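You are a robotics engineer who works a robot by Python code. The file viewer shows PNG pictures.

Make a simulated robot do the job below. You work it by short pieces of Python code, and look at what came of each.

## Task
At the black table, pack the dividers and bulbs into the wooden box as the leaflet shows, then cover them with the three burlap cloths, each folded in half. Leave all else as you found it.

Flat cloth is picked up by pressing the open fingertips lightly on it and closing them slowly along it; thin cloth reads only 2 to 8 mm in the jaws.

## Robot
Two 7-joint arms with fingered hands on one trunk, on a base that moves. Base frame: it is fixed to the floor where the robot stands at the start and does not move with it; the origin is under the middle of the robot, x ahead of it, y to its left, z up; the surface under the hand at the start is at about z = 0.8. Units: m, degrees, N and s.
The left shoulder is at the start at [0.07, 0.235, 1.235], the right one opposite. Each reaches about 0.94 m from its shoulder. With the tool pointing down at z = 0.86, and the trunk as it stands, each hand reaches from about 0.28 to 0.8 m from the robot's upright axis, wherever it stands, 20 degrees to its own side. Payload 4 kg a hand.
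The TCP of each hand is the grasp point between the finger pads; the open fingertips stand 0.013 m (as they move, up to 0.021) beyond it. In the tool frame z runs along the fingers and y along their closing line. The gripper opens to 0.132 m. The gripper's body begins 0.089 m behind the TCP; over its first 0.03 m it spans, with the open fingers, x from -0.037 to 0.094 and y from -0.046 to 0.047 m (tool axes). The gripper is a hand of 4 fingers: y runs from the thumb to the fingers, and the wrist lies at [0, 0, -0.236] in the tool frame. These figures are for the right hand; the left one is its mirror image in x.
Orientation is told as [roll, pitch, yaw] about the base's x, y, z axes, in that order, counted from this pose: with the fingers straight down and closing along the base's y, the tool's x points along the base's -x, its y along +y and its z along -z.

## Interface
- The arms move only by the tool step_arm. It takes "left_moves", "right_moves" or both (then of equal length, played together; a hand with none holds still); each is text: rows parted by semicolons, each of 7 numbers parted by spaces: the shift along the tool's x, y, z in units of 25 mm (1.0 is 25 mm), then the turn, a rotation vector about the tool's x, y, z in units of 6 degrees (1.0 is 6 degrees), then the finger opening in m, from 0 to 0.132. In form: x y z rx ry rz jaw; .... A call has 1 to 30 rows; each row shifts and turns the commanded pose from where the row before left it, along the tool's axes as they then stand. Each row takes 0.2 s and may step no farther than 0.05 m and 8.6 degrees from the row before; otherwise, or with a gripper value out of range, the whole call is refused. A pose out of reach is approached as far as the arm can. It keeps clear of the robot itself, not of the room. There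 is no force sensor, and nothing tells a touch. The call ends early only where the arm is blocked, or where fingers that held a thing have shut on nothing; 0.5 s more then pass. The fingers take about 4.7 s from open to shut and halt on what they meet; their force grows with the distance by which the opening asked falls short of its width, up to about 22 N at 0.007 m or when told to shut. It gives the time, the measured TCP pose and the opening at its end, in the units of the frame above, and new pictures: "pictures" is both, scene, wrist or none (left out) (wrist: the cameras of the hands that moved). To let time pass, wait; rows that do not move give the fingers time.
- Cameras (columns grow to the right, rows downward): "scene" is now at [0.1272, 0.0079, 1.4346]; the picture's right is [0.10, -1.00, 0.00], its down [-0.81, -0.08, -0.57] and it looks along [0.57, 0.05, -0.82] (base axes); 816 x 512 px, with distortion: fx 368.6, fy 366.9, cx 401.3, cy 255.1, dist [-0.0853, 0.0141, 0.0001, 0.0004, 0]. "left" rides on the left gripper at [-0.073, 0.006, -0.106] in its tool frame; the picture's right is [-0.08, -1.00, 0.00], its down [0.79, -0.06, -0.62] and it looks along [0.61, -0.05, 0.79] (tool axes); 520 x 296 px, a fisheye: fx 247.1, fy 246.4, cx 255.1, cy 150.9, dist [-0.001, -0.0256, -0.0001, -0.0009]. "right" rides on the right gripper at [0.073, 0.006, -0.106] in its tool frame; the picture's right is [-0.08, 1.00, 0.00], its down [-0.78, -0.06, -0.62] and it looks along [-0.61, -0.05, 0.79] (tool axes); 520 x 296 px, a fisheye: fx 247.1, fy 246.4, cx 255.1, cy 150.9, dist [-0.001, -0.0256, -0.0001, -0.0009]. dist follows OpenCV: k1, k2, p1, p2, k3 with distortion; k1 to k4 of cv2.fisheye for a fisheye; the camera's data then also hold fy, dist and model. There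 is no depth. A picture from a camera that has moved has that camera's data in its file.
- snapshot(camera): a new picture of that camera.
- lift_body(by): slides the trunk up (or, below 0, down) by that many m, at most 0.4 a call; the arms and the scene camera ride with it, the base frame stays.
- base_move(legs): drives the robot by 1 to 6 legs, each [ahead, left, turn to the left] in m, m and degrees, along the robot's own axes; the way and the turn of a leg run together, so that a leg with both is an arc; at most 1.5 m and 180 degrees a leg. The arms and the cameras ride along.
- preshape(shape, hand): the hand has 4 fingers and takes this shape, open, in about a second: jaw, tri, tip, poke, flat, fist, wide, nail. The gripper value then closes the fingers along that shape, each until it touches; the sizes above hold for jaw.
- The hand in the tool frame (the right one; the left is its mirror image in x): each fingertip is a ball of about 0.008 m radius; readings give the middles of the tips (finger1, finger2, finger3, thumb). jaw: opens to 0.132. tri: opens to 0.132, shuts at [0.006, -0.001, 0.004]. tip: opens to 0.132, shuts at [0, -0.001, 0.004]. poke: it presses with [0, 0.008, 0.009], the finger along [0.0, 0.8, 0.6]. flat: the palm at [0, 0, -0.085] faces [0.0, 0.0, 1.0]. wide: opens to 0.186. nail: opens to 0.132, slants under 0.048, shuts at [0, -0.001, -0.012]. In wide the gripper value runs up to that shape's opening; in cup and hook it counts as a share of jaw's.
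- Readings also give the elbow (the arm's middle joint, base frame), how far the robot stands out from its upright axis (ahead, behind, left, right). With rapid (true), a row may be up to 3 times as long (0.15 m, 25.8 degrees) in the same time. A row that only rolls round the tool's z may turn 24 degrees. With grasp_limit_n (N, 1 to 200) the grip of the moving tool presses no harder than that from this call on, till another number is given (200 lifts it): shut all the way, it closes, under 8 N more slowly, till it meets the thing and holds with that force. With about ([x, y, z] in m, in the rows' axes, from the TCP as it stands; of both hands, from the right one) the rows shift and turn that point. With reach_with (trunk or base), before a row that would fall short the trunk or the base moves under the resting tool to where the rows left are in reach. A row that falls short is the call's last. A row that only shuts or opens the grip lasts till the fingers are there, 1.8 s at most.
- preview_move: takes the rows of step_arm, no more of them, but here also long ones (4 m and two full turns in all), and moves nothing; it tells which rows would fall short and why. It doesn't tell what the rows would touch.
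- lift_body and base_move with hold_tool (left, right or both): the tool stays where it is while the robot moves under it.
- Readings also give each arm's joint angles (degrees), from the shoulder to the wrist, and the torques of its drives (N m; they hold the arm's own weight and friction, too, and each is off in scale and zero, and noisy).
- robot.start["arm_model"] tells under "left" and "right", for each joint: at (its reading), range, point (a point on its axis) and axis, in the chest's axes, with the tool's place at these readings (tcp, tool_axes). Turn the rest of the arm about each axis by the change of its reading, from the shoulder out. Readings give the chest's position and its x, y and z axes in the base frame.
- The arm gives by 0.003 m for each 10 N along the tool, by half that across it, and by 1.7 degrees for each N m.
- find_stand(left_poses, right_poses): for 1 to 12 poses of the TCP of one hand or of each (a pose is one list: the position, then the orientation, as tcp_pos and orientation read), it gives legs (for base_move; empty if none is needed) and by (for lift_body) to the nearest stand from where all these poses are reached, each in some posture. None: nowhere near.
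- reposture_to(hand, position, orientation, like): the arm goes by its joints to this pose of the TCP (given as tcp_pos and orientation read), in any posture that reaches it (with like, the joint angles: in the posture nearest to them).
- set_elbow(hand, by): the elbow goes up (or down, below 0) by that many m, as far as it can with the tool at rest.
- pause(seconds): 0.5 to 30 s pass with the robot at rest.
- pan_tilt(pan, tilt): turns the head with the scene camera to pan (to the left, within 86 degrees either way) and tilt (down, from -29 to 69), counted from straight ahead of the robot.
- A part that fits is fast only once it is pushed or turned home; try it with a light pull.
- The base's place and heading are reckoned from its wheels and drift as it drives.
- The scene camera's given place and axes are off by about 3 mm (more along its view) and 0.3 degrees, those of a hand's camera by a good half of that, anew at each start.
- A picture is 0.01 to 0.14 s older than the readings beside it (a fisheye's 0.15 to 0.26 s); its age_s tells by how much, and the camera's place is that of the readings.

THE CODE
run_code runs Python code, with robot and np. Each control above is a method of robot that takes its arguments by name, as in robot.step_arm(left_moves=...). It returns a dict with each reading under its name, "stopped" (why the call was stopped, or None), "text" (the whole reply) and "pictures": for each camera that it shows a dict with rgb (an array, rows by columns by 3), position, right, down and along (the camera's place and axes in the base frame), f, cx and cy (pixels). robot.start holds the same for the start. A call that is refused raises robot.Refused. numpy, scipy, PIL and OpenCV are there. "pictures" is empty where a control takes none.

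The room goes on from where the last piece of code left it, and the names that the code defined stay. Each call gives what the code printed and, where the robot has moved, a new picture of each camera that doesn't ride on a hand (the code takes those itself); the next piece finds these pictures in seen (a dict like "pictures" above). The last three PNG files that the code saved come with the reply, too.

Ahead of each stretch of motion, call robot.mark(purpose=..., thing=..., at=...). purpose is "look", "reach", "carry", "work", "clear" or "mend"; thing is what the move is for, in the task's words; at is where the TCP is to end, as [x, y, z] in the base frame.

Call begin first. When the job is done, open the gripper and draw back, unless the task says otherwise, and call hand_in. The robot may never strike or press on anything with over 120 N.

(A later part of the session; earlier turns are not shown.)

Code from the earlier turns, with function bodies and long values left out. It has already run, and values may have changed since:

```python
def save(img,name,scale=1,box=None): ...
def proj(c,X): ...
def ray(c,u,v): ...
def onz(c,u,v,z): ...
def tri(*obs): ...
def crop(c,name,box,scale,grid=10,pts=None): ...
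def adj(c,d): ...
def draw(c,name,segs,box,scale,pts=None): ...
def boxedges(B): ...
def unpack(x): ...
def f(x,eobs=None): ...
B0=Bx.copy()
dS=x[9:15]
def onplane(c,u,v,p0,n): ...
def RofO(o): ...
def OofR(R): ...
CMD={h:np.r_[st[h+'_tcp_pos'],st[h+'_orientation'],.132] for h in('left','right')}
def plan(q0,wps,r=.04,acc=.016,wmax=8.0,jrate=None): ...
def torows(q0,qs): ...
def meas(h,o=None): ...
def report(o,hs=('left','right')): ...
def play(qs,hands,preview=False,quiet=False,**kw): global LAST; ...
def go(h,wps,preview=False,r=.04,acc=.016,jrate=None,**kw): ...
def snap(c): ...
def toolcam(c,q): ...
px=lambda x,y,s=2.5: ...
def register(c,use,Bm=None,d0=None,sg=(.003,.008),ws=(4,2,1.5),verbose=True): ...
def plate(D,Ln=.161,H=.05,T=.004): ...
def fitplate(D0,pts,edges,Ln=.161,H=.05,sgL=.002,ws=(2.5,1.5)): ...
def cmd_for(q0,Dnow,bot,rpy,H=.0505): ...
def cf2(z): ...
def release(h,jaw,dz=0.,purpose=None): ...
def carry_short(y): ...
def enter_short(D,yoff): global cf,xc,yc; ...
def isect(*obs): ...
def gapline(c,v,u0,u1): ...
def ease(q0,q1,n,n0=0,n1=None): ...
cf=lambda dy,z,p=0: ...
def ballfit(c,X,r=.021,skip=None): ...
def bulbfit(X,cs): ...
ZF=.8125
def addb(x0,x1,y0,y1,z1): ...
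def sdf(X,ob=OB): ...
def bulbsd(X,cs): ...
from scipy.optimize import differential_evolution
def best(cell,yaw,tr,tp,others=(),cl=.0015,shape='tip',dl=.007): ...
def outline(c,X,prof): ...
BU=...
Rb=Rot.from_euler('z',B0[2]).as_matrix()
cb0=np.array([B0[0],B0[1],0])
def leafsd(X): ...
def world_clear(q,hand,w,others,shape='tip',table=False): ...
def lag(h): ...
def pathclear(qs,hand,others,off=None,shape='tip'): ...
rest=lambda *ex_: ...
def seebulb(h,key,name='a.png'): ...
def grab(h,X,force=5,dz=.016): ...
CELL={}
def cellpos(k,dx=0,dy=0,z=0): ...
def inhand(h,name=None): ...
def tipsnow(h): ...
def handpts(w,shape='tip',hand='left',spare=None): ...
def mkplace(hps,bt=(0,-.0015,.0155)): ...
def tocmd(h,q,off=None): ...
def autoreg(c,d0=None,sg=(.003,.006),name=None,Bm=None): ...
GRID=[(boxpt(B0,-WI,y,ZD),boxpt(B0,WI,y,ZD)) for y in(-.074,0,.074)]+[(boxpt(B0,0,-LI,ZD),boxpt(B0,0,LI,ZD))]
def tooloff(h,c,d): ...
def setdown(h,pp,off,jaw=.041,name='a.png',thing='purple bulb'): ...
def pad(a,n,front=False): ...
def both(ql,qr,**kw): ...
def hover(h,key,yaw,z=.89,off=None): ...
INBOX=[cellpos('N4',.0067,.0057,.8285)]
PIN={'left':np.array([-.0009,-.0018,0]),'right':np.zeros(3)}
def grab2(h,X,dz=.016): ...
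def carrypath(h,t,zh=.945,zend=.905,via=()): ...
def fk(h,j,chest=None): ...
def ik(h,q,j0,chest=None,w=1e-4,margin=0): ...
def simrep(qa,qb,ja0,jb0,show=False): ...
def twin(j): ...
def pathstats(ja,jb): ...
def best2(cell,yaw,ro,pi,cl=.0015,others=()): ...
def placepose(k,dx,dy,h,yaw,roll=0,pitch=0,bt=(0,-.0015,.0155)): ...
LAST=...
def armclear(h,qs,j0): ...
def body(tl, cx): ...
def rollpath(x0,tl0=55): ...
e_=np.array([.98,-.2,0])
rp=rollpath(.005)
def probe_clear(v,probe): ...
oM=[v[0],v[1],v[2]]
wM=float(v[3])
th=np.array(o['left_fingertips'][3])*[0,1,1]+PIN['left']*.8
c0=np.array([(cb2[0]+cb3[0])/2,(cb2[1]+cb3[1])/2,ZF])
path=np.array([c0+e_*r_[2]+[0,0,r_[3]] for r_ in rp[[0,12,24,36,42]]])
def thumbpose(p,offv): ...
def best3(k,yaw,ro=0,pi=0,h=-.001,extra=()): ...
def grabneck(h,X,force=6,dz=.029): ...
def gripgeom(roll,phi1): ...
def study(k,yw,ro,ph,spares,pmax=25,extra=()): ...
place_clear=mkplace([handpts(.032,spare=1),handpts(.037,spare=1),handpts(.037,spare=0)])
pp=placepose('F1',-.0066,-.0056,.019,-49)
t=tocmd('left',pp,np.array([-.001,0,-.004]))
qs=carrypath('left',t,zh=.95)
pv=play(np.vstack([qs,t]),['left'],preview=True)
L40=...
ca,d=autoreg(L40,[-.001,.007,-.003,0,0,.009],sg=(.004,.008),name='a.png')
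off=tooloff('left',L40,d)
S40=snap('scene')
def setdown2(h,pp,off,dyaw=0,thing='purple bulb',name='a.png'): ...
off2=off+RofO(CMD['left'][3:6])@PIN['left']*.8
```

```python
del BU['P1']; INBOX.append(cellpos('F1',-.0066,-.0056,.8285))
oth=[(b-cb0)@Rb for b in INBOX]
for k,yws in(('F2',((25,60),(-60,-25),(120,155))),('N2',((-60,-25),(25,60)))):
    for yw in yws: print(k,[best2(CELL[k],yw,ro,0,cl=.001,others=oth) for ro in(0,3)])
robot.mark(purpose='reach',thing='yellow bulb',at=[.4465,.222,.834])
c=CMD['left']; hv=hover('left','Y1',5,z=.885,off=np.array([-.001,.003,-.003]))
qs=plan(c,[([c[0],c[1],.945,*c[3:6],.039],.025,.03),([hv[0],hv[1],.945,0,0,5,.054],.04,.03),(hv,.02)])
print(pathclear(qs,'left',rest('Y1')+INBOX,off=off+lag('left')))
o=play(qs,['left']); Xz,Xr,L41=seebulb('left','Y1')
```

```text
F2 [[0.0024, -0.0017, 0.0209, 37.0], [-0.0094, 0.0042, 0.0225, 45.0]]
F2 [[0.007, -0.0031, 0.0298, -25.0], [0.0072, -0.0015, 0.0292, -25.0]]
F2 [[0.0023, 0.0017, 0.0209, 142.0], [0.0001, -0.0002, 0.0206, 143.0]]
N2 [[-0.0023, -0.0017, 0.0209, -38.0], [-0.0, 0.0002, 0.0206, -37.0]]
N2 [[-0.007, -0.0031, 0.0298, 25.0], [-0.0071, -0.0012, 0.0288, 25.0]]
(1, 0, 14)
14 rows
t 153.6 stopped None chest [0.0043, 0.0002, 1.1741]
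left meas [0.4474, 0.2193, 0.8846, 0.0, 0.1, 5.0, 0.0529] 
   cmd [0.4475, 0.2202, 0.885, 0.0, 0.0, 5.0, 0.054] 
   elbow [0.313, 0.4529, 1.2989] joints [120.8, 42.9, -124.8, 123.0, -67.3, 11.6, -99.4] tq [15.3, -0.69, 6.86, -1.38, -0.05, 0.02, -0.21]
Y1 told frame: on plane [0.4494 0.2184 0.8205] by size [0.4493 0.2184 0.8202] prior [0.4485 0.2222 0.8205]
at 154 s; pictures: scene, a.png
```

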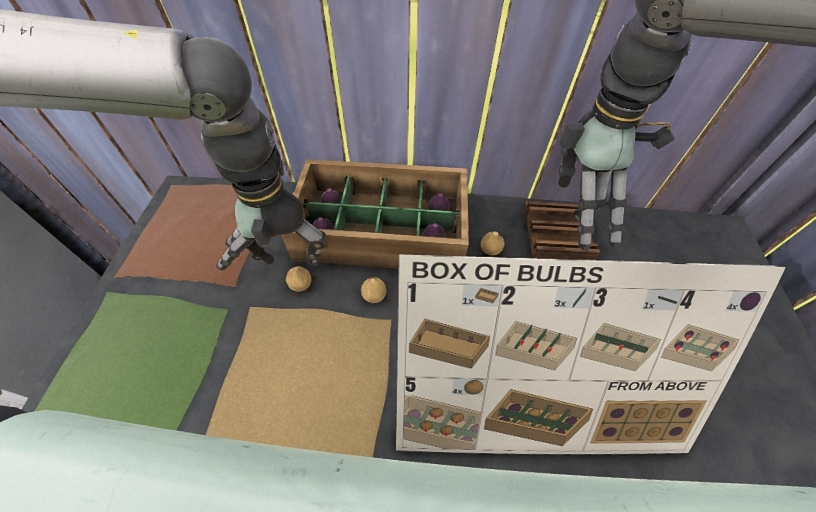

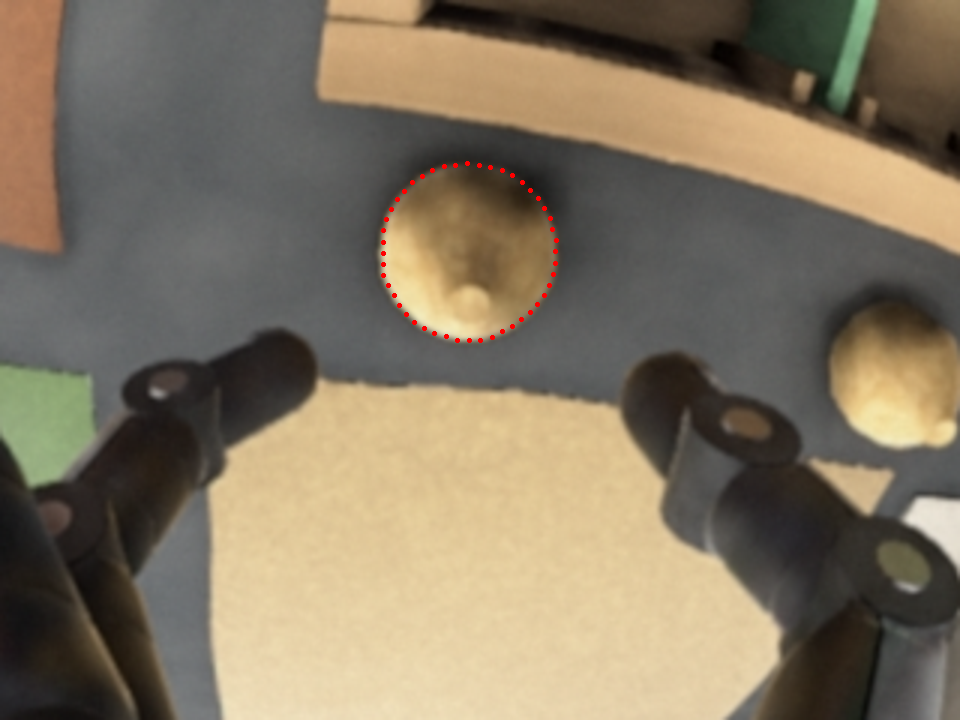

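```python
REF={'left':(257.3,120.8),'right':(254.5,121.)}
def grab3(h,X,dz,name='b.png'):
    R=RofO(CMD[h][3:6]); t=np.array(X)-R@PIN[h]+[0,0,dz]-lag(h); c=CMD[h]; g=np.r_[t,c[3:6],.052]
    o=play(plan(c,[(np.r_[t[:2],t[2]+.025,c[3:6],.054],.02),(g,.012)],r=.01),[h],quiet=True)
    if o['stopped']: return o
    cam=snap(h); T=toolcam(cam,meas(h)); dv,ha,uv=ballfit(T,np.array([0,-.001,.015])); p=np.array(T['position']); dr=ray(T,*REF[h])
    a=p+dv*(.015-p[2])/dv[2]; b=p+dr*(.015-p[2])/dr[2]; e=np.clip(a-b,-.004,.004); print('off centre',e.round(4),'px',proj(T,a).round(1),'dist',round(.0218/np.sin(ha),4))
    g[:3]+=R@e*.8; g[6]=.047; g2=g.copy(); g2[6]=.025
    o=play([g,g2],[h],grasp_limit_n=5); print(o[h+'_fingertips']); crop(snap(h),name,(150,40,370,200),3,grid=0); return o
def tohover(h,key,pp,off0,via=(),zh=.945):
    global off,dreg
    t=tocmd(h,pp,off0); t[6]=CMD[h][6]; qs=carrypath(h,t,zh=zh,via=via); print(pathclear(qs,h,rest(key)+INBOX))
    pv=play(np.vstack([qs,t]),[h],preview=True)
    if 'every row is in reach' not in pv['text'] or not .029<LAST[h+'_opening']<.037: print('NOT MOVED'); return
    robot.mark(purpose='carry',thing='yellow bulb',at=pp[:3].round(3).tolist())
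    o=play(qs,[h]); cam=snap(h); ca,dreg=autoreg(cam,np.r_[off0,0,0,0],sg=(.004,.008),name='a.png'); off=tooloff(h,cam,dreg); print(off.round(4),o[h+'_fingertips'])
o=grab3('left',[.4494,.2184,.8205],.015)
pp=placepose('F2',.0024,-.0017,.0215,37)
tohover('left','Y1',pp,np.array([-.001,.003,-.002]))
```

```text
off centre [-0.0011 -0.0006  0.    ] px [[258.5 119.2]] dist 0.1433
2 rows
t 156.5 stopped None chest [0.0044, 0.0001, 1.174]
left meas [0.4492, 0.2202, 0.8359, -0.2, 0.0, 4.9, 0.0333] 
   cmd [0.4494, 0.2206, 0.8359, 0.0, 0.0, 5.0, 0.025] 
   elbow [0.3281, 0.4501, 1.2712] joints [114.4, 42.1, -126.7, 120.8, -64.0, 5.5, -100.8] tq [16.12, -0.98, 6.68, -1.19, 0.04, 0.05, -0.16]
[[-0.0227, 0.0934, -0.0051], [0.0001, 0.0235, 0.0044], [0.023, 0.0941, -0.005], [-0.0001, -0.026, 0.0037]]
(18, 13, 14)
15 rows; every row is in reach
left fingertips at the last pose, as now bent (base frame): [[0.596, 0.214, 0.871], [0.62, 0.144, 0.862], [0.559, 0.187, 0.872], [0.65, 0.105, 0.864]]
STOPPED stopped in row 5 (left hand): the held thing left the tool; the commanded pose is now the measured one
time_s: 157.7
left_tcp_pos: [0.4484, 0.22, 0.8963]
left_orientation: [-0.1, -0.1, 4.9]
left_opening: 0.026
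left_shape: tip
left_fingertips: [[-0.0226, 0.0991, -0.0095], [0.0, 0.0188, 0.0047], [0.023, 0.0989, -0.009], [-0.0003, -0.0216, 0.0029]]
left_joint angles: [121.2, 43.6, -122.9, 123.0, -69.3, 12.7, -99.8]
left_joint torques: [14.51, -1.7, 6.61, -2.85, -0.13, 0.15, -0.18]
left_elbow: [0.3089, 0.4561, 1.2991]
right_tcp_pos: [0.5561, -0.2232, 0.9539]
right_orientation: [-0.4, -0.2, 99.9]
right_opening: 0.0526
right_shape: tip
right_fingertips: [[0.023, 0.1031, -0.0116], [-0.0001, 0.0343, 0.0054], [-0.0226, 0.1029, -0.0122], [0.0003, -0.0361, 0.003]]
right_joint angles: [124.3, 33.5, -125.2, 98.4, -70.7, 25.3, -39.3]
right_joint torques: [19.4, -4.39, 8.76, -3.94, 0.15, 0.08, -0.31]
right_elbow: [0.331, -0.4059, 1.331]
left joints allow a turn about the tool's z of: [70.0, -270.0]
trunk travel left (down, up): [-0.654, 0.286]
robot x, y, heading: [-0.0015, 0.0018, -0.1]
stands out: [0.63, 0.29, 0.54, 0.49]
chest position: [0.0039, -0.0001, 1.174]
chest axes: [[1.0, 0.0, -0.0033], [0.0, 1.0, 0.0001], [0.0033, -0.0001, 1.0]]
head pan, tilt: [5.5, 54.7]
stopped in row 5 (left hand): the held thing left the tool; the commanded pose is now the measured one
14 rows
t 157.7 stopped stopped in row 5 (left hand): the held thing left the tool; the commanded pose is now the measured one chest [0.0039, -0.0001, 1.174]
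left meas [0.4484, 0.22, 0.8963, -0.1, -0.1, 4.9, 0.026] 
   cmd [0.6338, 0.1264, 0.905, 0.0, 0.0, 37.2119, 0.025] 
   elbow [0.3089, 0.4561, 1.2991] joints [121.2, 43.6, -122.9, 123.0, -69.3, 12.7, -99.8] tq [14.51, -1.7, 6.61, -2.85, -0.13, 0.15, -0.18]
reg [-0.0024  0.003  -0.0107  0.005   0.0003  0.0098] [('iN', 54, -0.0), ('oN', 54, 0.0)]
[-0.0023  0.0028 -0.0108] [[-0.0226, 0.0991, -0.0095], [0.0, 0.0188, 0.0047], [0.023, 0.0989, -0.009], [-0.0003, -0.0216, 0.0029]]
at 158 s; pictures: scene, b.png, a.png
```

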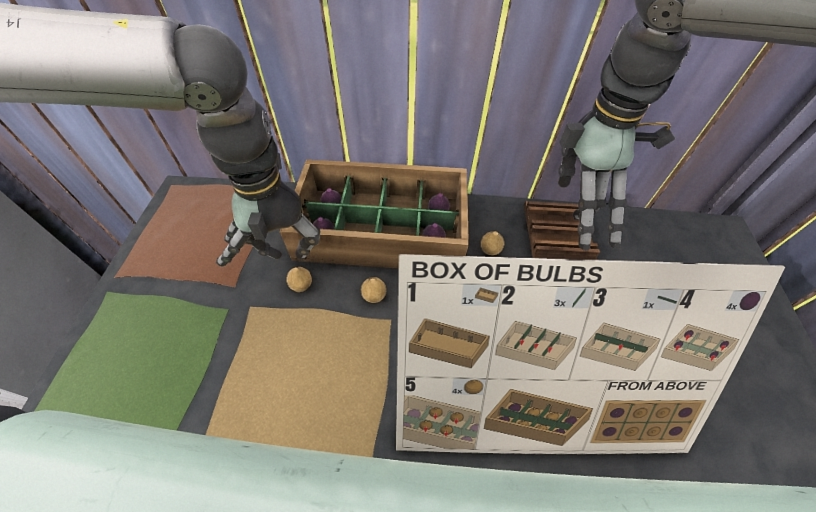

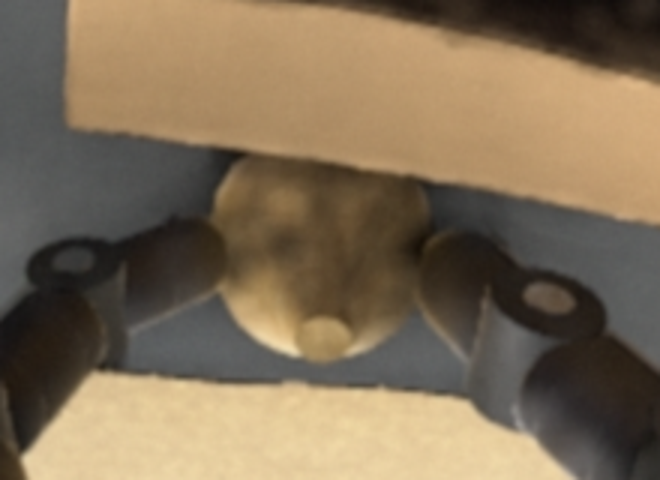

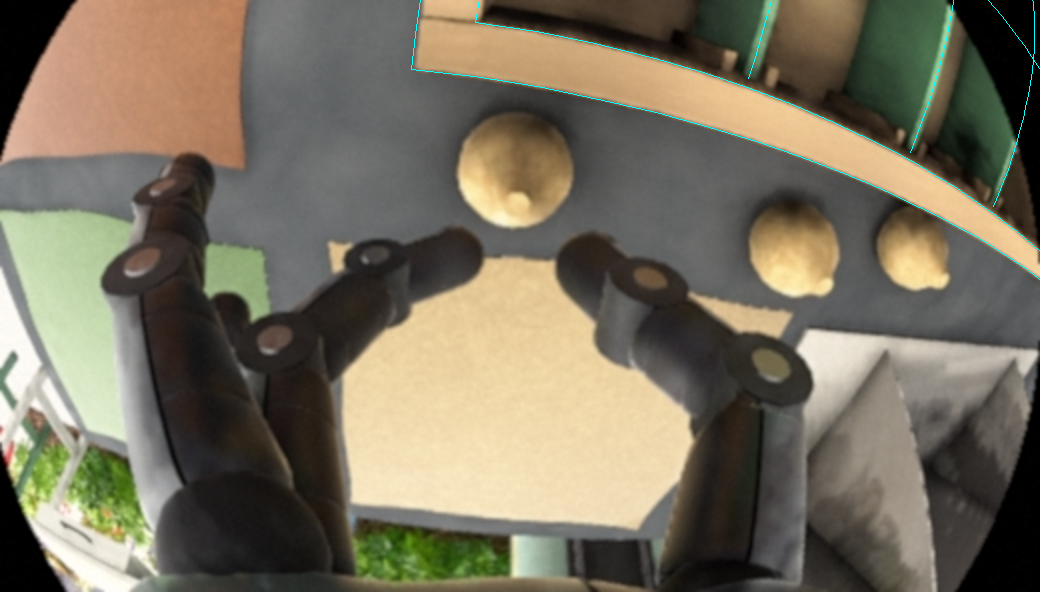

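```python
def sync(h,jaw=None):
    m=meas(h); m[5]=CMD[h][5]+((m[5]-CMD[h][5]+180)%360-180); m[6]=CMD[h][6] if jaw is None else jaw; CMD[h]=m
_play=play
def play(qs,hands,preview=False,quiet=False,**kw):
    o=_play(qs,hands,preview,quiet,**kw)
    if not preview and o['stopped']:
        for h in hands: sync(h)
    return o
sync('left')
Xz,Xr,L42=seebulb('left','Y1')
robot.mark(purpose='mend',thing='yellow bulb',at=[.449,.22,.832])
def grab3(h,X,dz,name='b.png',force=6):
    R=RofO(CMD[h][3:6]); t=np.array(X)-R@PIN[h]+[0,0,dz]-lag(h); c=CMD[h]; g=np.r_[t,c[3:6],.053]
    o=play(plan(c,[(np.r_[t[:2],t[2]+.03,c[3:6],.053],.02),(g,.012)],r=.01,jrate=.0056),[h],quiet=True)
    if o['stopped']: return o
    g2=g.copy(); g2[6]=.027
    o=play([g2],[h],grasp_limit_n=force); print(o[h+'_fingertips']); crop(snap(h),name,(150,40,370,200),3,grid=0); return o
o=grab3('left',[Xz[0],Xz[1],.8205],.0117)
```

```text
Y1 told frame: on plane [0.4453 0.217  0.8205] by size [0.4488 0.2177 0.8291] prior [0.4485 0.2222 0.8205]
1 rows
t 161.0 stopped None chest [0.0044, 0.0002, 1.174]
left meas [0.4453, 0.2186, 0.832, -0.2, 0.0, 4.9, 0.0352] 
   cmd [0.4442, 0.2187, 0.8322, -0.1, -0.1, 4.9, 0.027] 
   elbow [0.3289, 0.4519, 1.264] joints [112.9, 42.6, -125.3, 121.4, -64.9, 4.4, -100.5] tq [15.77, -0.74, 6.4, -1.16, 0.0, 0.05, -0.09]
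[[-0.0223, 0.0945, -0.0064], [-0.0001, 0.0236, 0.0044], [0.0231, 0.095, -0.0062], [0.0005, -0.0279, 0.0031]]
at 161 s; pictures: scene, a.png, b.png
```

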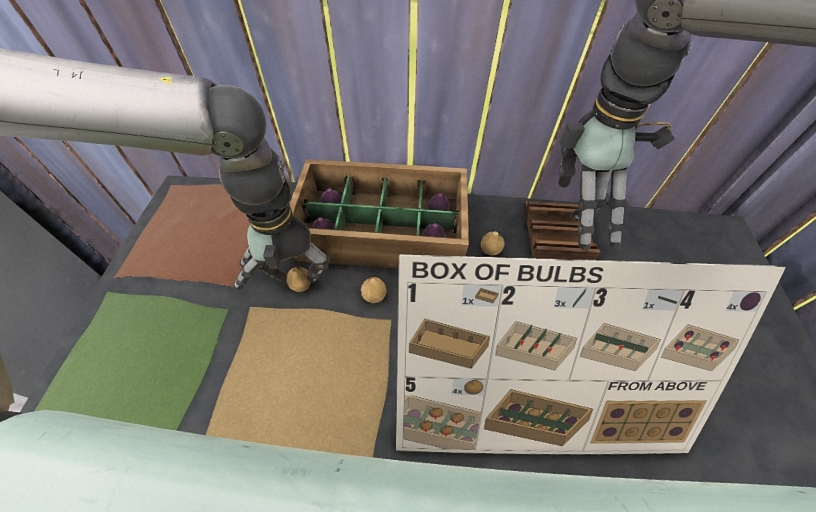

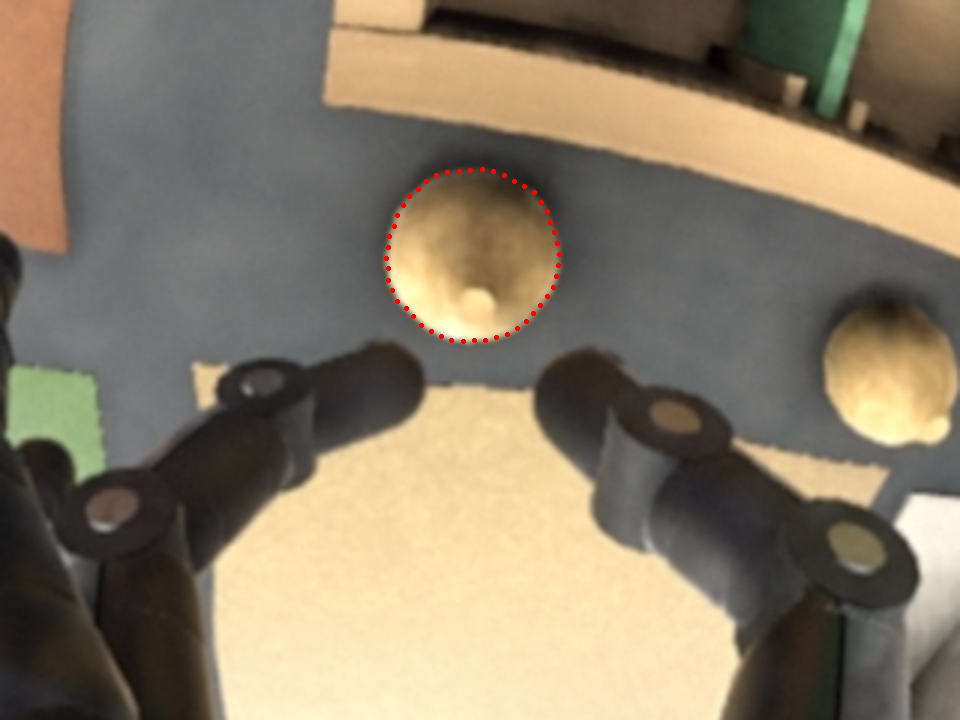

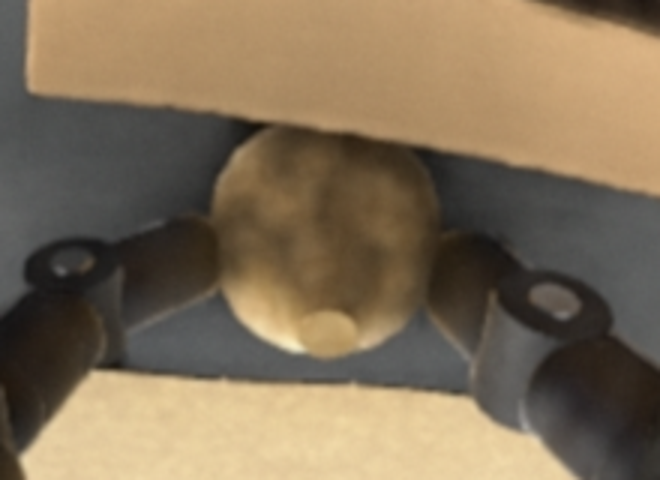

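```python
L43=snap('left'); T=toolcam(L43,meas('left'))
crop(L43,'a.png',(200,60,320,180),7)
print(onz(L43,259.3,151,.8205+.029).round(4),'first view',onz(L41,256.5,100,.8205+.029).round(4), tri((L43,259.3,151),(L41,256.5,100)))
print('pinch',(meas('left')[:3]+RofO(meas('left')[3:6])@PIN['left']).round(4))
```

```text
[0.4479 0.2163 0.8495] first view [0.4499 0.218  0.8495] (array([0.454 , 0.2181, 0.8576]), [1.5, 1.1])
pinch [0.4464 0.2169 0.832 ]
at 161 s; pictures: a.png
```

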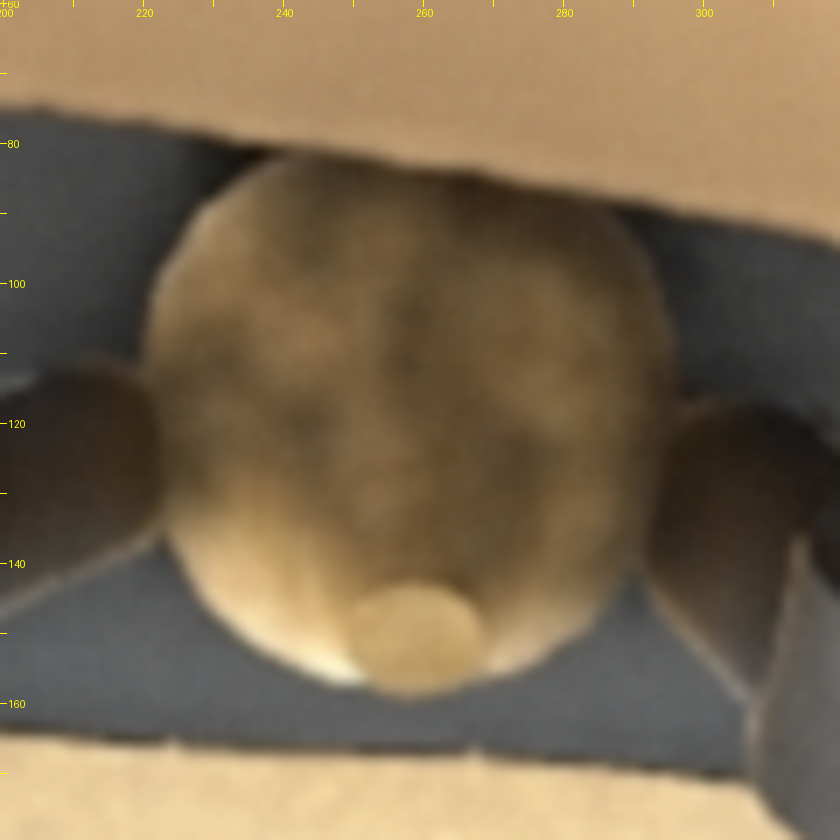

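```python
robot.mark(purpose='carry',thing='yellow bulb',at=pp[:3].round(3).tolist())
c=CMD['left']; o=go('left',[(c+[0,0,.022,0,0,0,0],.007)],acc=.005); print(o['left_fingertips'])
L44=snap('left'); crop(L44,'a.png',(200,60,320,180),7)
```

```text
5 rows
t 162.4 stopped None chest [0.0044, 0.0002, 1.174]
left meas [0.4449, 0.2188, 0.8546, -0.1, 0.0, 4.9, 0.0352] 
   cmd [0.4442, 0.2187, 0.8542, -0.1, -0.1, 4.9, 0.027] 
   elbow [0.322, 0.455, 1.275] joints [115.4, 43.4, -123.8, 122.5, -67.0, 7.0, -99.9] tq [15.52, -0.32, 7.07, -1.99, -0.05, 0.13, -0.09]
[[-0.0227, 0.0799, 0.0025], [-0.0001, 0.0236, 0.0044], [0.0233, 0.0772, 0.0038], [0.0005, -0.0279, 0.0031]]
at 162 s; pictures: scene, a.png
```

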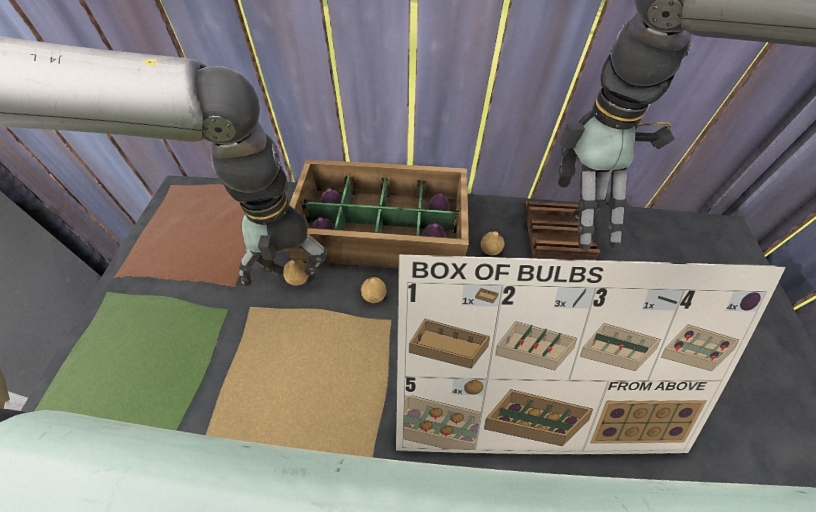

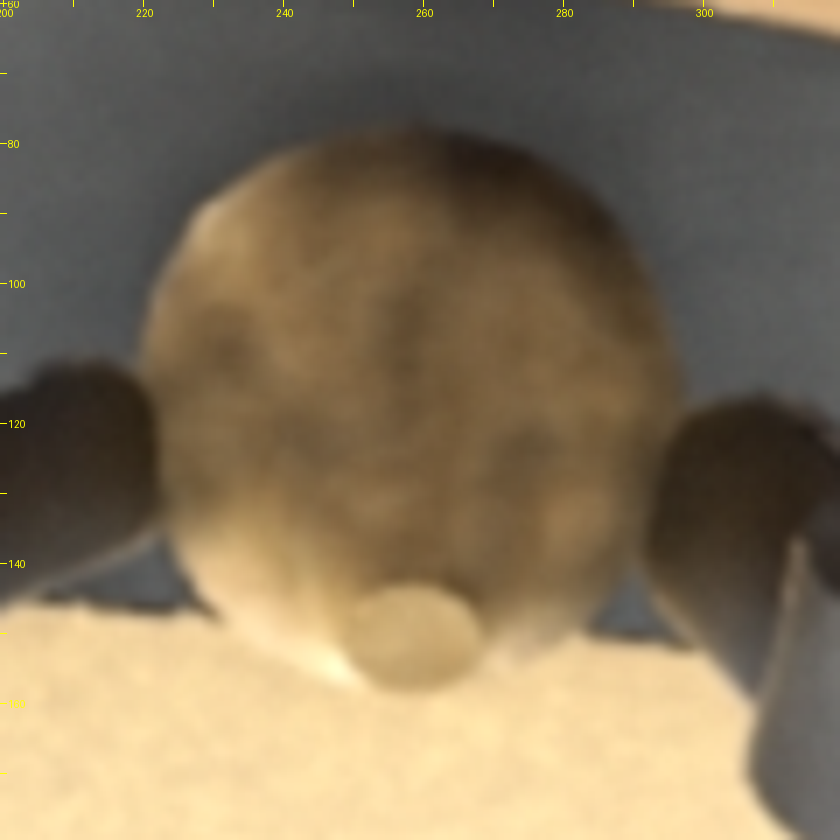

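```python
BTY=(-.0015,-.002,.0125)
def bestY(k,yw,w,spare,bt,ros=(0,)):
    global place_clear
    place_clear=mkplace([handpts(w,spare=spare),handpts(w+.005,spare=spare),handpts(w+.005,spare=0)],bt); oth=[(b-cb0)@Rb for b in INBOX]
    out=[best2(CELL[k],yw,ro,0,cl=.001,others=oth) for ro in ros]; print(k,out); return out[0]
b=bestY('F2',(25,60),.035,1.2,BTY,(0,3))
pp=placepose('F2',*b,bt=BTY)
tohover('left','Y1',pp,np.array([-.001,.003,-.002]))
```

```text
F2 [[0.0021, -0.0008, 0.026, 37.0], [0.001, 0.0007, 0.0249, 38.0]]
(19, 12, 13)
14 rows; every row is in reach
left fingertips at the last pose, as now bent (base frame): [[0.602, 0.204, 0.865], [0.617, 0.146, 0.863], [0.566, 0.175, 0.864], [0.648, 0.105, 0.865]]
13 rows
t 165.8 stopped None chest [0.005, -0.0007, 1.1748]
left meas [0.6321, 0.1264, 0.9049, 0.1, -0.1, 37.3, 0.0352] 
   cmd [0.6312, 0.1263, 0.905, 0.0, 0.0, 37.2119, 0.027] 
   elbow [0.398, 0.295, 1.2789] joints [110.2, 14.3, -120.2, 72.5, -71.9, 25.7, -85.5] tq [23.65, 1.96, 6.02, -3.32, 0.01, 0.13, -0.12]
reg [-0.0032  0.0057 -0.003   0.0009 -0.0059  0.0113] [('iF', 42, 0.2), ('iL', 48, 0.1), ('iN', 39, -0.0), ('iR', 24, -0.4), ('oF', 51, -0.4), ('oL', 48, -0.1), ('oN', 38, 0.3), ('oR', 24, 0.1)]
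[-0.0021  0.0052 -0.0034] [[-0.0228, 0.0768, 0.0041], [-0.0001, 0.0236, 0.0044], [0.0233, 0.0772, 0.0038], [0.0005, -0.0279, 0.0031]]
at 166 s; pictures: scene, a.png
```

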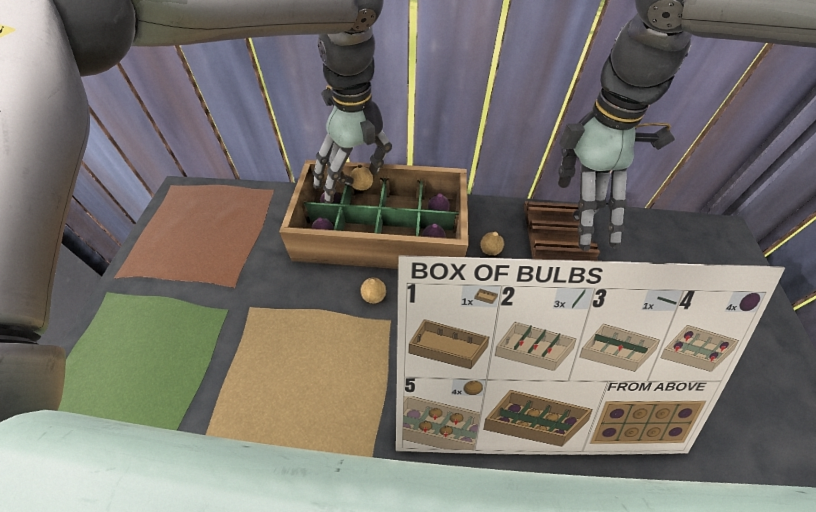

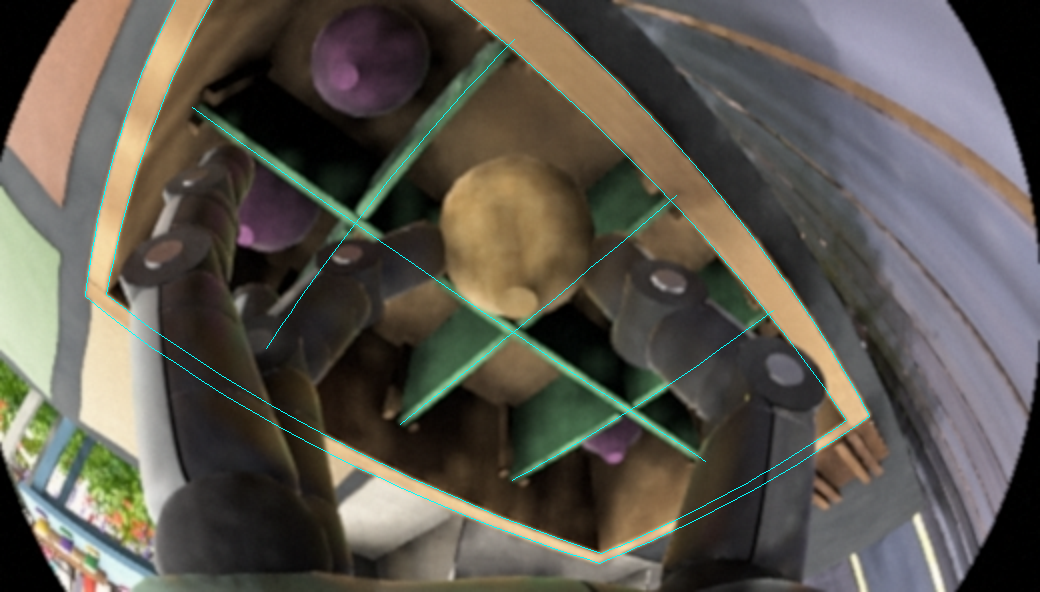

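```python
off2=off+RofO(CMD['left'][3:6])@PIN['left']*.8
o=setdown2('left',pp,off2,dyaw=.5,thing='yellow bulb')
```

```text
6 rows
t 167.5 stopped None chest [0.005, -0.0007, 1.1748]
left meas [0.6311, 0.1251, 0.8704, 0.1, -0.1, 36.8, 0.0352] 
   cmd [0.6305, 0.1248, 0.8705, 0.0, 0.0, 36.7119, 0.027] 
   elbow [0.4032, 0.295, 1.26] joints [106.9, 14.3, -120.7, 72.5, -69.4, 23.1, -85.1] tq [22.7, 1.63, 6.11, -3.2, -0.01, 0.12, -0.08]
2 rows
t 169.0 stopped None chest [0.0049, -0.0007, 1.1748]
left meas [0.6313, 0.1258, 0.8708, 0.1, -0.1, 36.9, 0.0413] 
   cmd [0.6305, 0.1248, 0.8705, 0.0, 0.0, 36.7119, 0.0412] 
   elbow [0.4032, 0.295, 1.26] joints [106.9, 14.3, -120.7, 72.4, -69.4, 23.1, -85.2] tq [23.34, 1.71, 5.92, -3.26, -0.02, 0.1, -0.16]
[[-0.0238, 0.0986, -0.0088], [-0.0003, 0.0275, 0.0042], [0.0227, 0.1014, -0.0103], [0.0008, -0.0297, 0.0032]]
at 169 s; pictures: scene, a.png
```

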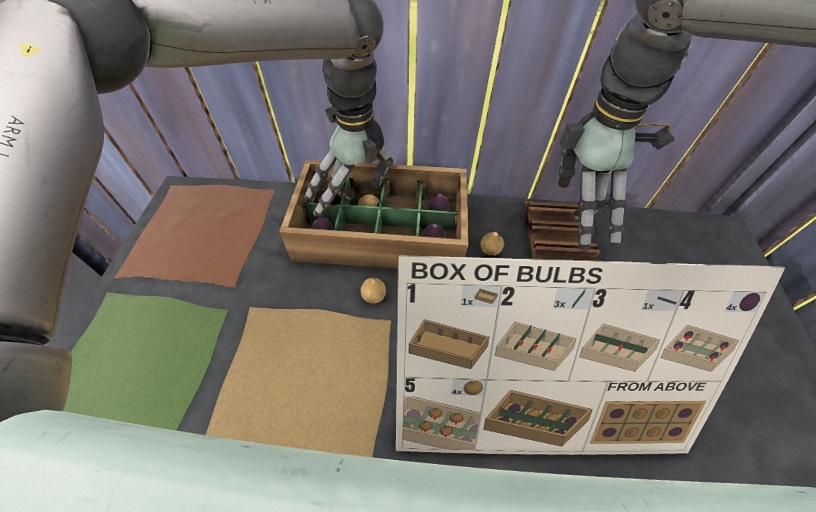

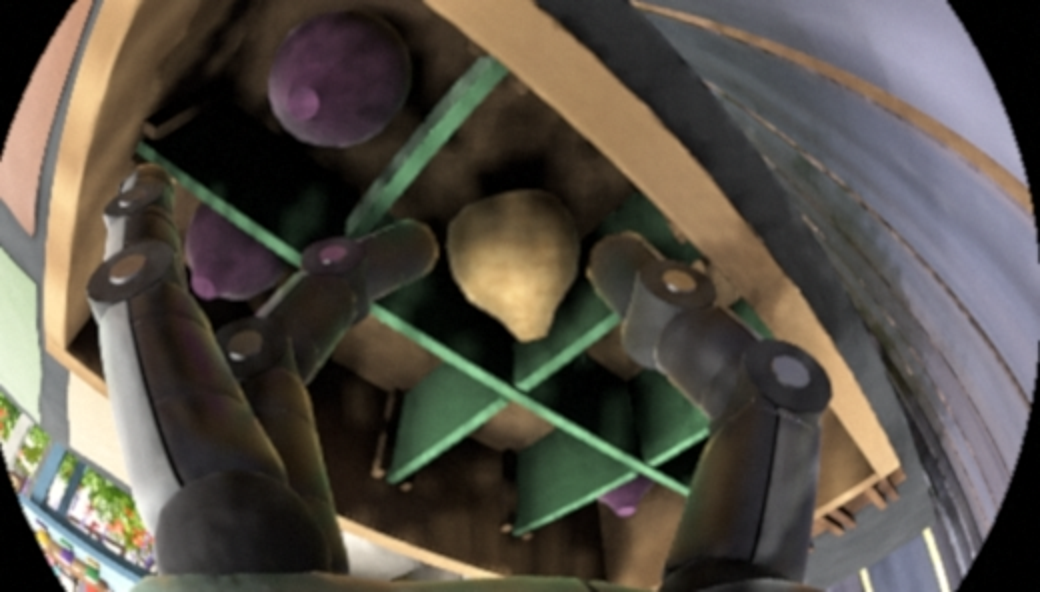

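```python
L45=snap('left'); S45=snap('scene'); L45a,d=autoreg(L45,dreg,sg=(.002,.004)); S45a=adj(S45,dS)
crop(L45,'a.png',(190,70,330,210),7); crop(S45,'b.png',(335,170,400,225),14)
```

```text
reg [-0.0032  0.006  -0.003   0.0019 -0.0054  0.0107] [('iF', 42, 0.2), ('iL', 51, -0.0), ('iN', 15, -0.2), ('iR', 12, -0.1), ('oF', 51, -0.2), ('oL', 51, 0.0), ('oN', 14, 0.1), ('oR', 12, 0.2)]
at 169 s; pictures: a.png, b.png
```

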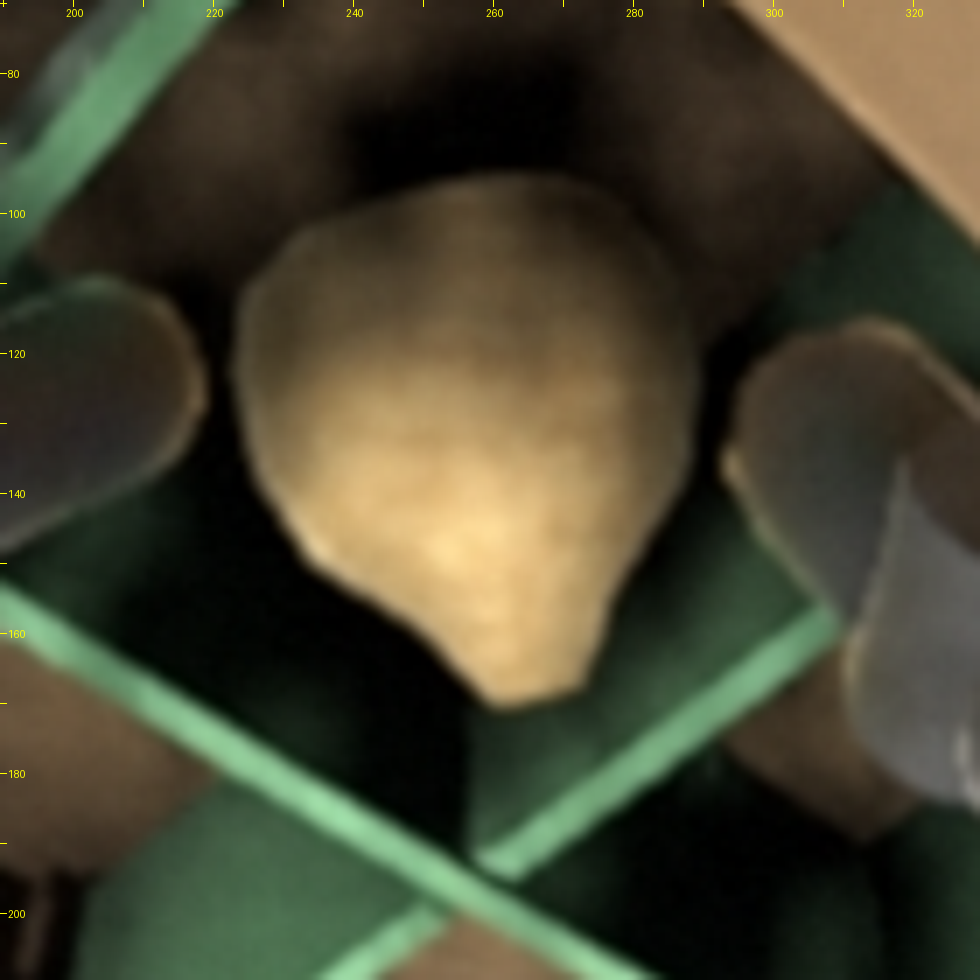

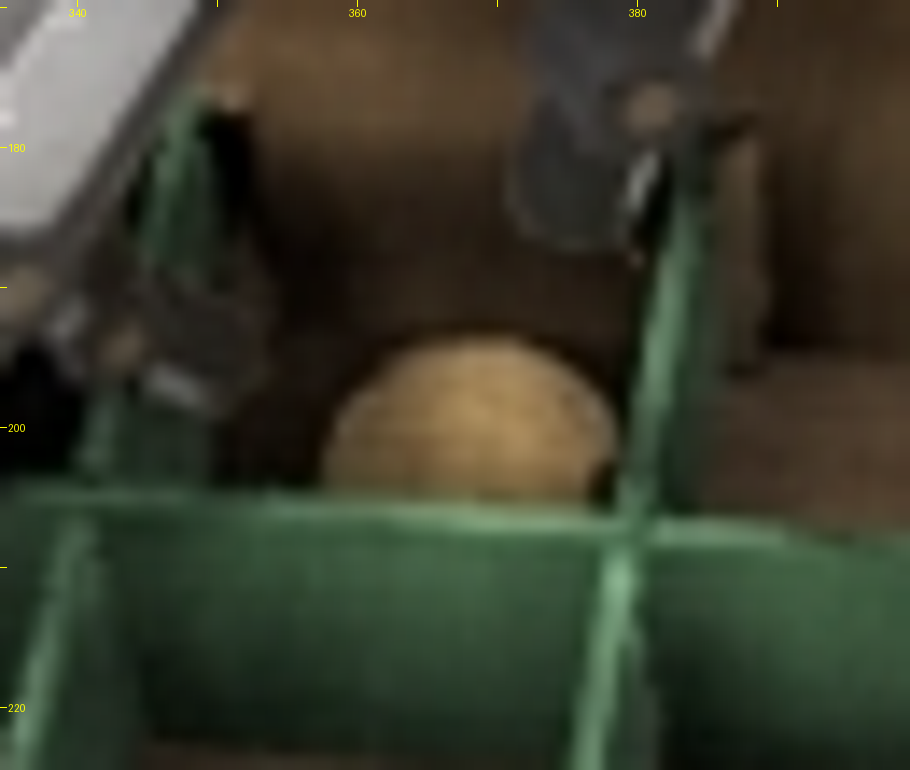

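```python
cbY,e=tri((L45a,256.5,125.5),(S45a,368.2,204)); print(cbY,e); cbY=onz(L45a,256.5,125.5,.834); print(cbY.round(4))
p=np.array(L45a['position']); dn=ray(L45a,266,169.5)
for s in np.arange(.14,.2,.005):
    X=p+dn*s; v=X-cbY; print(X.round(4),np.linalg.norm(v).round(4),np.degrees(np.arccos(v[2]/np.linalg.norm(v))).round(0),proj(S45a,X).round(1))
```

```text
[0.6197 0.12   0.8365] [0.9, 0.3]
[0.6184 0.1195 0.834 ]
[0.6172 0.1114 0.871 ] 0.0378 13.0 [[370.8 193. ]]
[0.6149 0.109  0.8672] 0.035 18.0 [[372.1 195.3]]
[0.6125 0.1066 0.8635] 0.0328 26.0 [[373.3 197.6]]
[0.6102 0.1042 0.8598] 0.0311 34.0 [[374.4 200. ]]
[0.6079 0.1018 0.8561] 0.0302 43.0 [[375.6 202.3]]
[0.6055 0.0994 0.8524] 0.0302 52.0 [[376.8 204.6]]
[0.6032 0.097  0.8487] 0.0309 62.0 [[378.  206.8]]
[0.6008 0.0946 0.845 ] 0.0324 70.0 [[379.2 209.1]]
[0.5985 0.0922 0.8413] 0.0346 78.0 [[380.3 211.4]]
[0.5961 0.0898 0.8376] 0.0373 84.0 [[381.5 213.6]]
[0.5938 0.0874 0.8339] 0.0405 90.0 [[382.7 215.9]]
[0.5914 0.085  0.8302] 0.044 95.0 [[383.8 218.1]]
at 169 s; pictures: none, as the robot has not moved
```

```python
def setup_roll(h,c0_,e,yaws,probe=1,ro=(-5,15),pi=(-15,15)):
    global path,e_,c0,oM,wM,th
    e_=np.array([*e,0.])/np.linalg.norm(e); c0=np.array([*c0_,ZF]); path=np.array([c0+e_*r_[2]+[0,0,r_[3]] for r_ in rp[[0,12,24,36,42]]]); cur=CMD[h]
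    r_=differential_evolution(lambda v:-min(probe_clear(v,probe),.008)+3e-5*abs(v[2]-cur[5])+6e-5*abs(v[1])+6e-5*abs(v[0])+.03*v[3],[ro,pi,yaws,(.042,.072)],popsize=10,maxiter=30,seed=0,polish=False)
    v=r_.x.round(3); oM=list(v[:3]); wM=float(v[3]); print(v,round(probe_clear(v,probe),4),path.round(4).tolist())
    th=np.array([0,-(wM/2+.0095),.0035] if probe==1 else [0,wM/2+.0075,.005])+PIN[h]*.8
setup_roll('left',(.6187,.1197),(-.56,-.83),(0,75),probe=0,ro=(-15,10))
setup_roll('left',(.6187,.1197),(-.56,-.83),(0,75),probe=1)
```

```text
[ 2.518  0.316 12.156  0.054] 0.008 [[0.6159, 0.1156, 0.8628], [0.621, 0.1231, 0.8635], [0.6262, 0.1308, 0.863], [0.6313, 0.1383, 0.8609], [0.6337, 0.1419, 0.8592]]
[14.972 -0.067 36.577  0.063] 0.0081 [[0.6159, 0.1156, 0.8628], [0.621, 0.1231, 0.8635], [0.6262, 0.1308, 0.863], [0.6313, 0.1383, 0.8609], [0.6337, 0.1419, 0.8592]]
at 169 s; pictures: none, as the robot has not moved
```

```python
offv=tooloff('left',L45,d); print(offv.round(4))
P0=[thumbpose(p-[0,0,.0007],offv) for p in path]; c=CMD['left']
qs=plan(c,[(np.r_[c[:2],.892,c[3:6],.045],.012,.012),(P0[0]+[0,0,.02,0,0,0,0],.018,.012),(P0[0]+[0,0,.008,0,0,0,0],.008,.002),(P0[0],.004)],jrate=.0056,acc=.01)
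print([int(1000*world_clear(np.r_[q[:3]+offv+lag('left'),q[3:6]],'left',q[6],INBOX)) for q in qs])
pv=play(np.vstack([qs,P0[-1]]),['left'],preview=True)
if 'every row is in reach' in pv['text']:
    robot.mark(purpose='mend',thing='yellow bulb',at=P0[-1][:3].round(3).tolist())
    o=play(qs,['left']); print(o['left_fingertips']); L46=snap('left'); crop(L46,'a.png',(230,40,430,220),5)
    L46a,d=autoreg(L46,d,sg=(.002,.004)); print(tooloff('left',L46,d).round(4))
```

```text
[-0.0021  0.0056 -0.0034]
[1, 5, 12, 17, 18, 19, 15, 12, 10, 8]
11 rows; every row is in reach
left fingertips at the last pose, as now bent (base frame): [[0.573, 0.257, 0.912], [0.595, 0.19, 0.878], [0.536, 0.23, 0.912], [0.628, 0.145, 0.865]]
10 rows
t 171.4 stopped None chest [0.0049, -0.001, 1.1743]
left meas [0.594, 0.1409, 0.8797, 15.0, -0.4, 36.8, 0.0616] 
   cmd [0.5928, 0.1407, 0.8795, 14.972, -0.067, 36.577, 0.063] 
   elbow [0.4021, 0.2289, 1.28] joints [111.1, 2.7, -133.0, 68.4, -75.2, 36.2, -85.9] tq [22.71, 3.06, 3.84, -4.12, -0.47, 0.02, -0.22]
[[-0.0228, 0.1035, -0.0116], [-0.0003, 0.0388, 0.0053], [0.0225, 0.1029, -0.0127], [0.0004, -0.0404, 0.0026]]
reg [-0.0036  0.0044 -0.      0.0047 -0.0081  0.0084] [('iF', 47, 0.1), ('iL', 33, 0.0), ('iN', 39, -0.0), ('iR', 33, -0.1), ('oF', 48, -0.1), ('oL', 32, -0.1), ('oN', 39, 0.1), ('oR', 33, 0.0)]
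[-0.0026  0.0043 -0.0007]
at 171 s; pictures: scene, a.png
```

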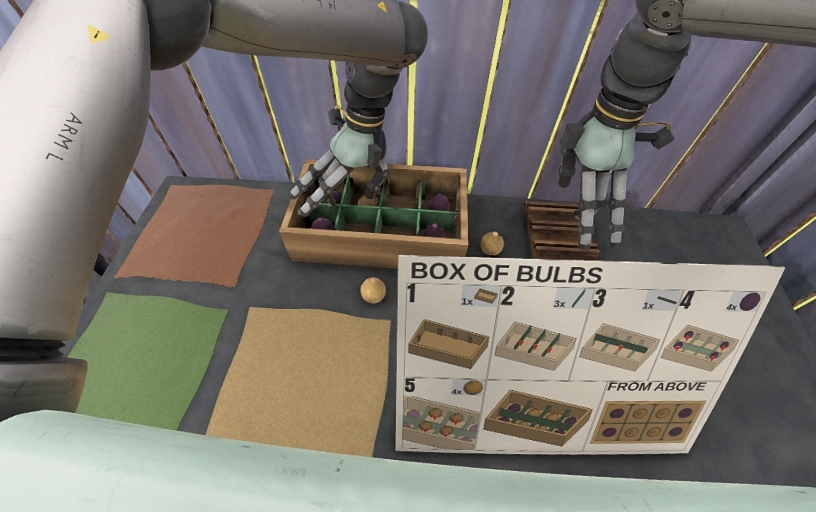

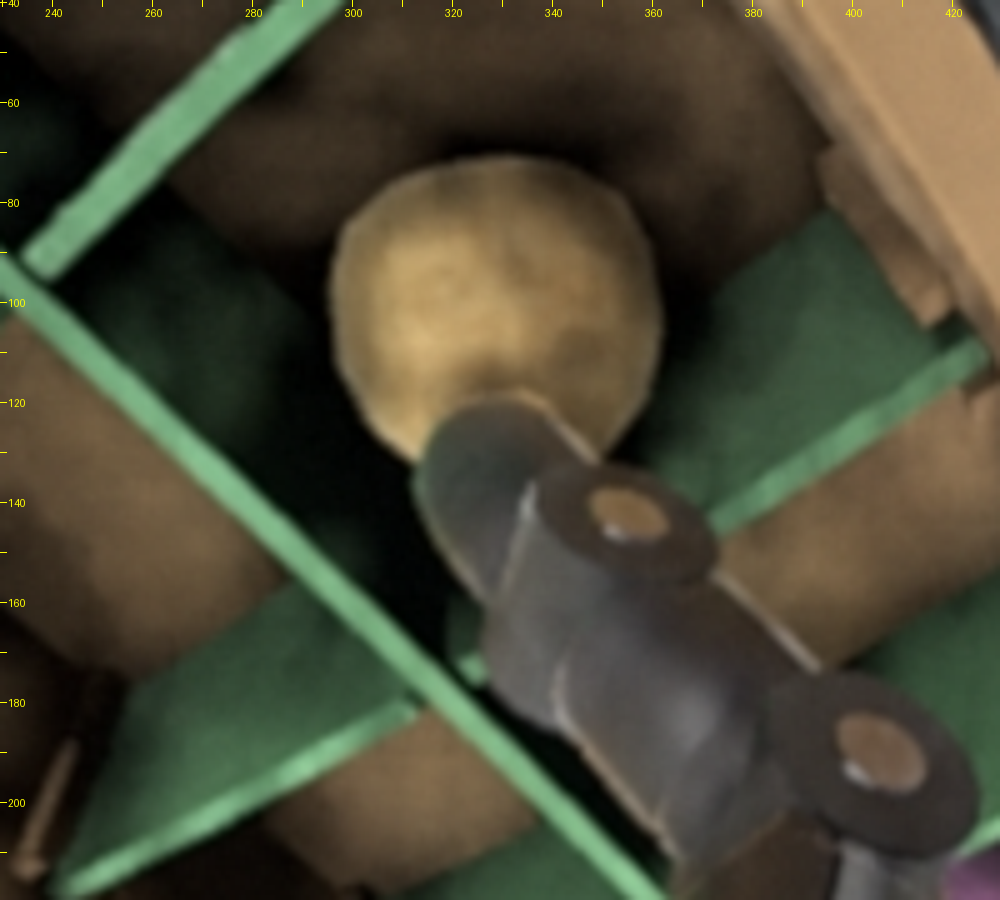

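```python
offv=tooloff('left',L46,d); print(onz(L46a,328.7,104,.834).round(4))
P0=[thumbpose(p-[0,0,.0008],offv) for p in path]; l0=lag('left')[2]
o=go('left',[(P0[0],.003)],acc=.004); give=lag('left')[2]-l0; print('give',give)
if give>.0008:
    o=go('left',[(q,.004,.003) for q in P0[1:]],acc=.003)
L47=snap('left'); crop(L47,'a.png',(230,40,430,220),5); crop(snap('scene'),'b.png',(335,170,400,225),10)
```

```text
[0.6188 0.1184 0.834 ]
2 rows
t 172.1 stopped None chest [0.0043, -0.0013, 1.1745]
left meas [0.5945, 0.1422, 0.8797, 14.5, -0.4, 36.8, 0.0627] 
   cmd [0.5927, 0.1428, 0.8769, 14.972, -0.067, 36.577, 0.063] 
   elbow [0.402, 0.2328, 1.2811] joints [111.2, 3.4, -132.7, 68.9, -74.8, 35.7, -85.7] tq [20.16, 3.53, 2.86, -3.8, -0.59, -0.24, 0.04]
give 0.00263184579093112
10 rows
t 174.7 stopped None chest [0.005, -0.0008, 1.1743]
left meas [0.6117, 0.1694, 0.8737, 15.1, -0.2, 36.8, 0.065] 
   cmd [0.6106, 0.1692, 0.8733, 14.972, -0.067, 36.577, 0.063] 
   elbow [0.4048, 0.2331, 1.272] joints [109.9, 3.2, -136.5, 63.9, -74.5, 37.8, -90.8] tq [23.03, 1.69, 3.65, -5.41, -0.66, 0.1, -0.12]
at 175 s; pictures: scene, a.png, b.png
```

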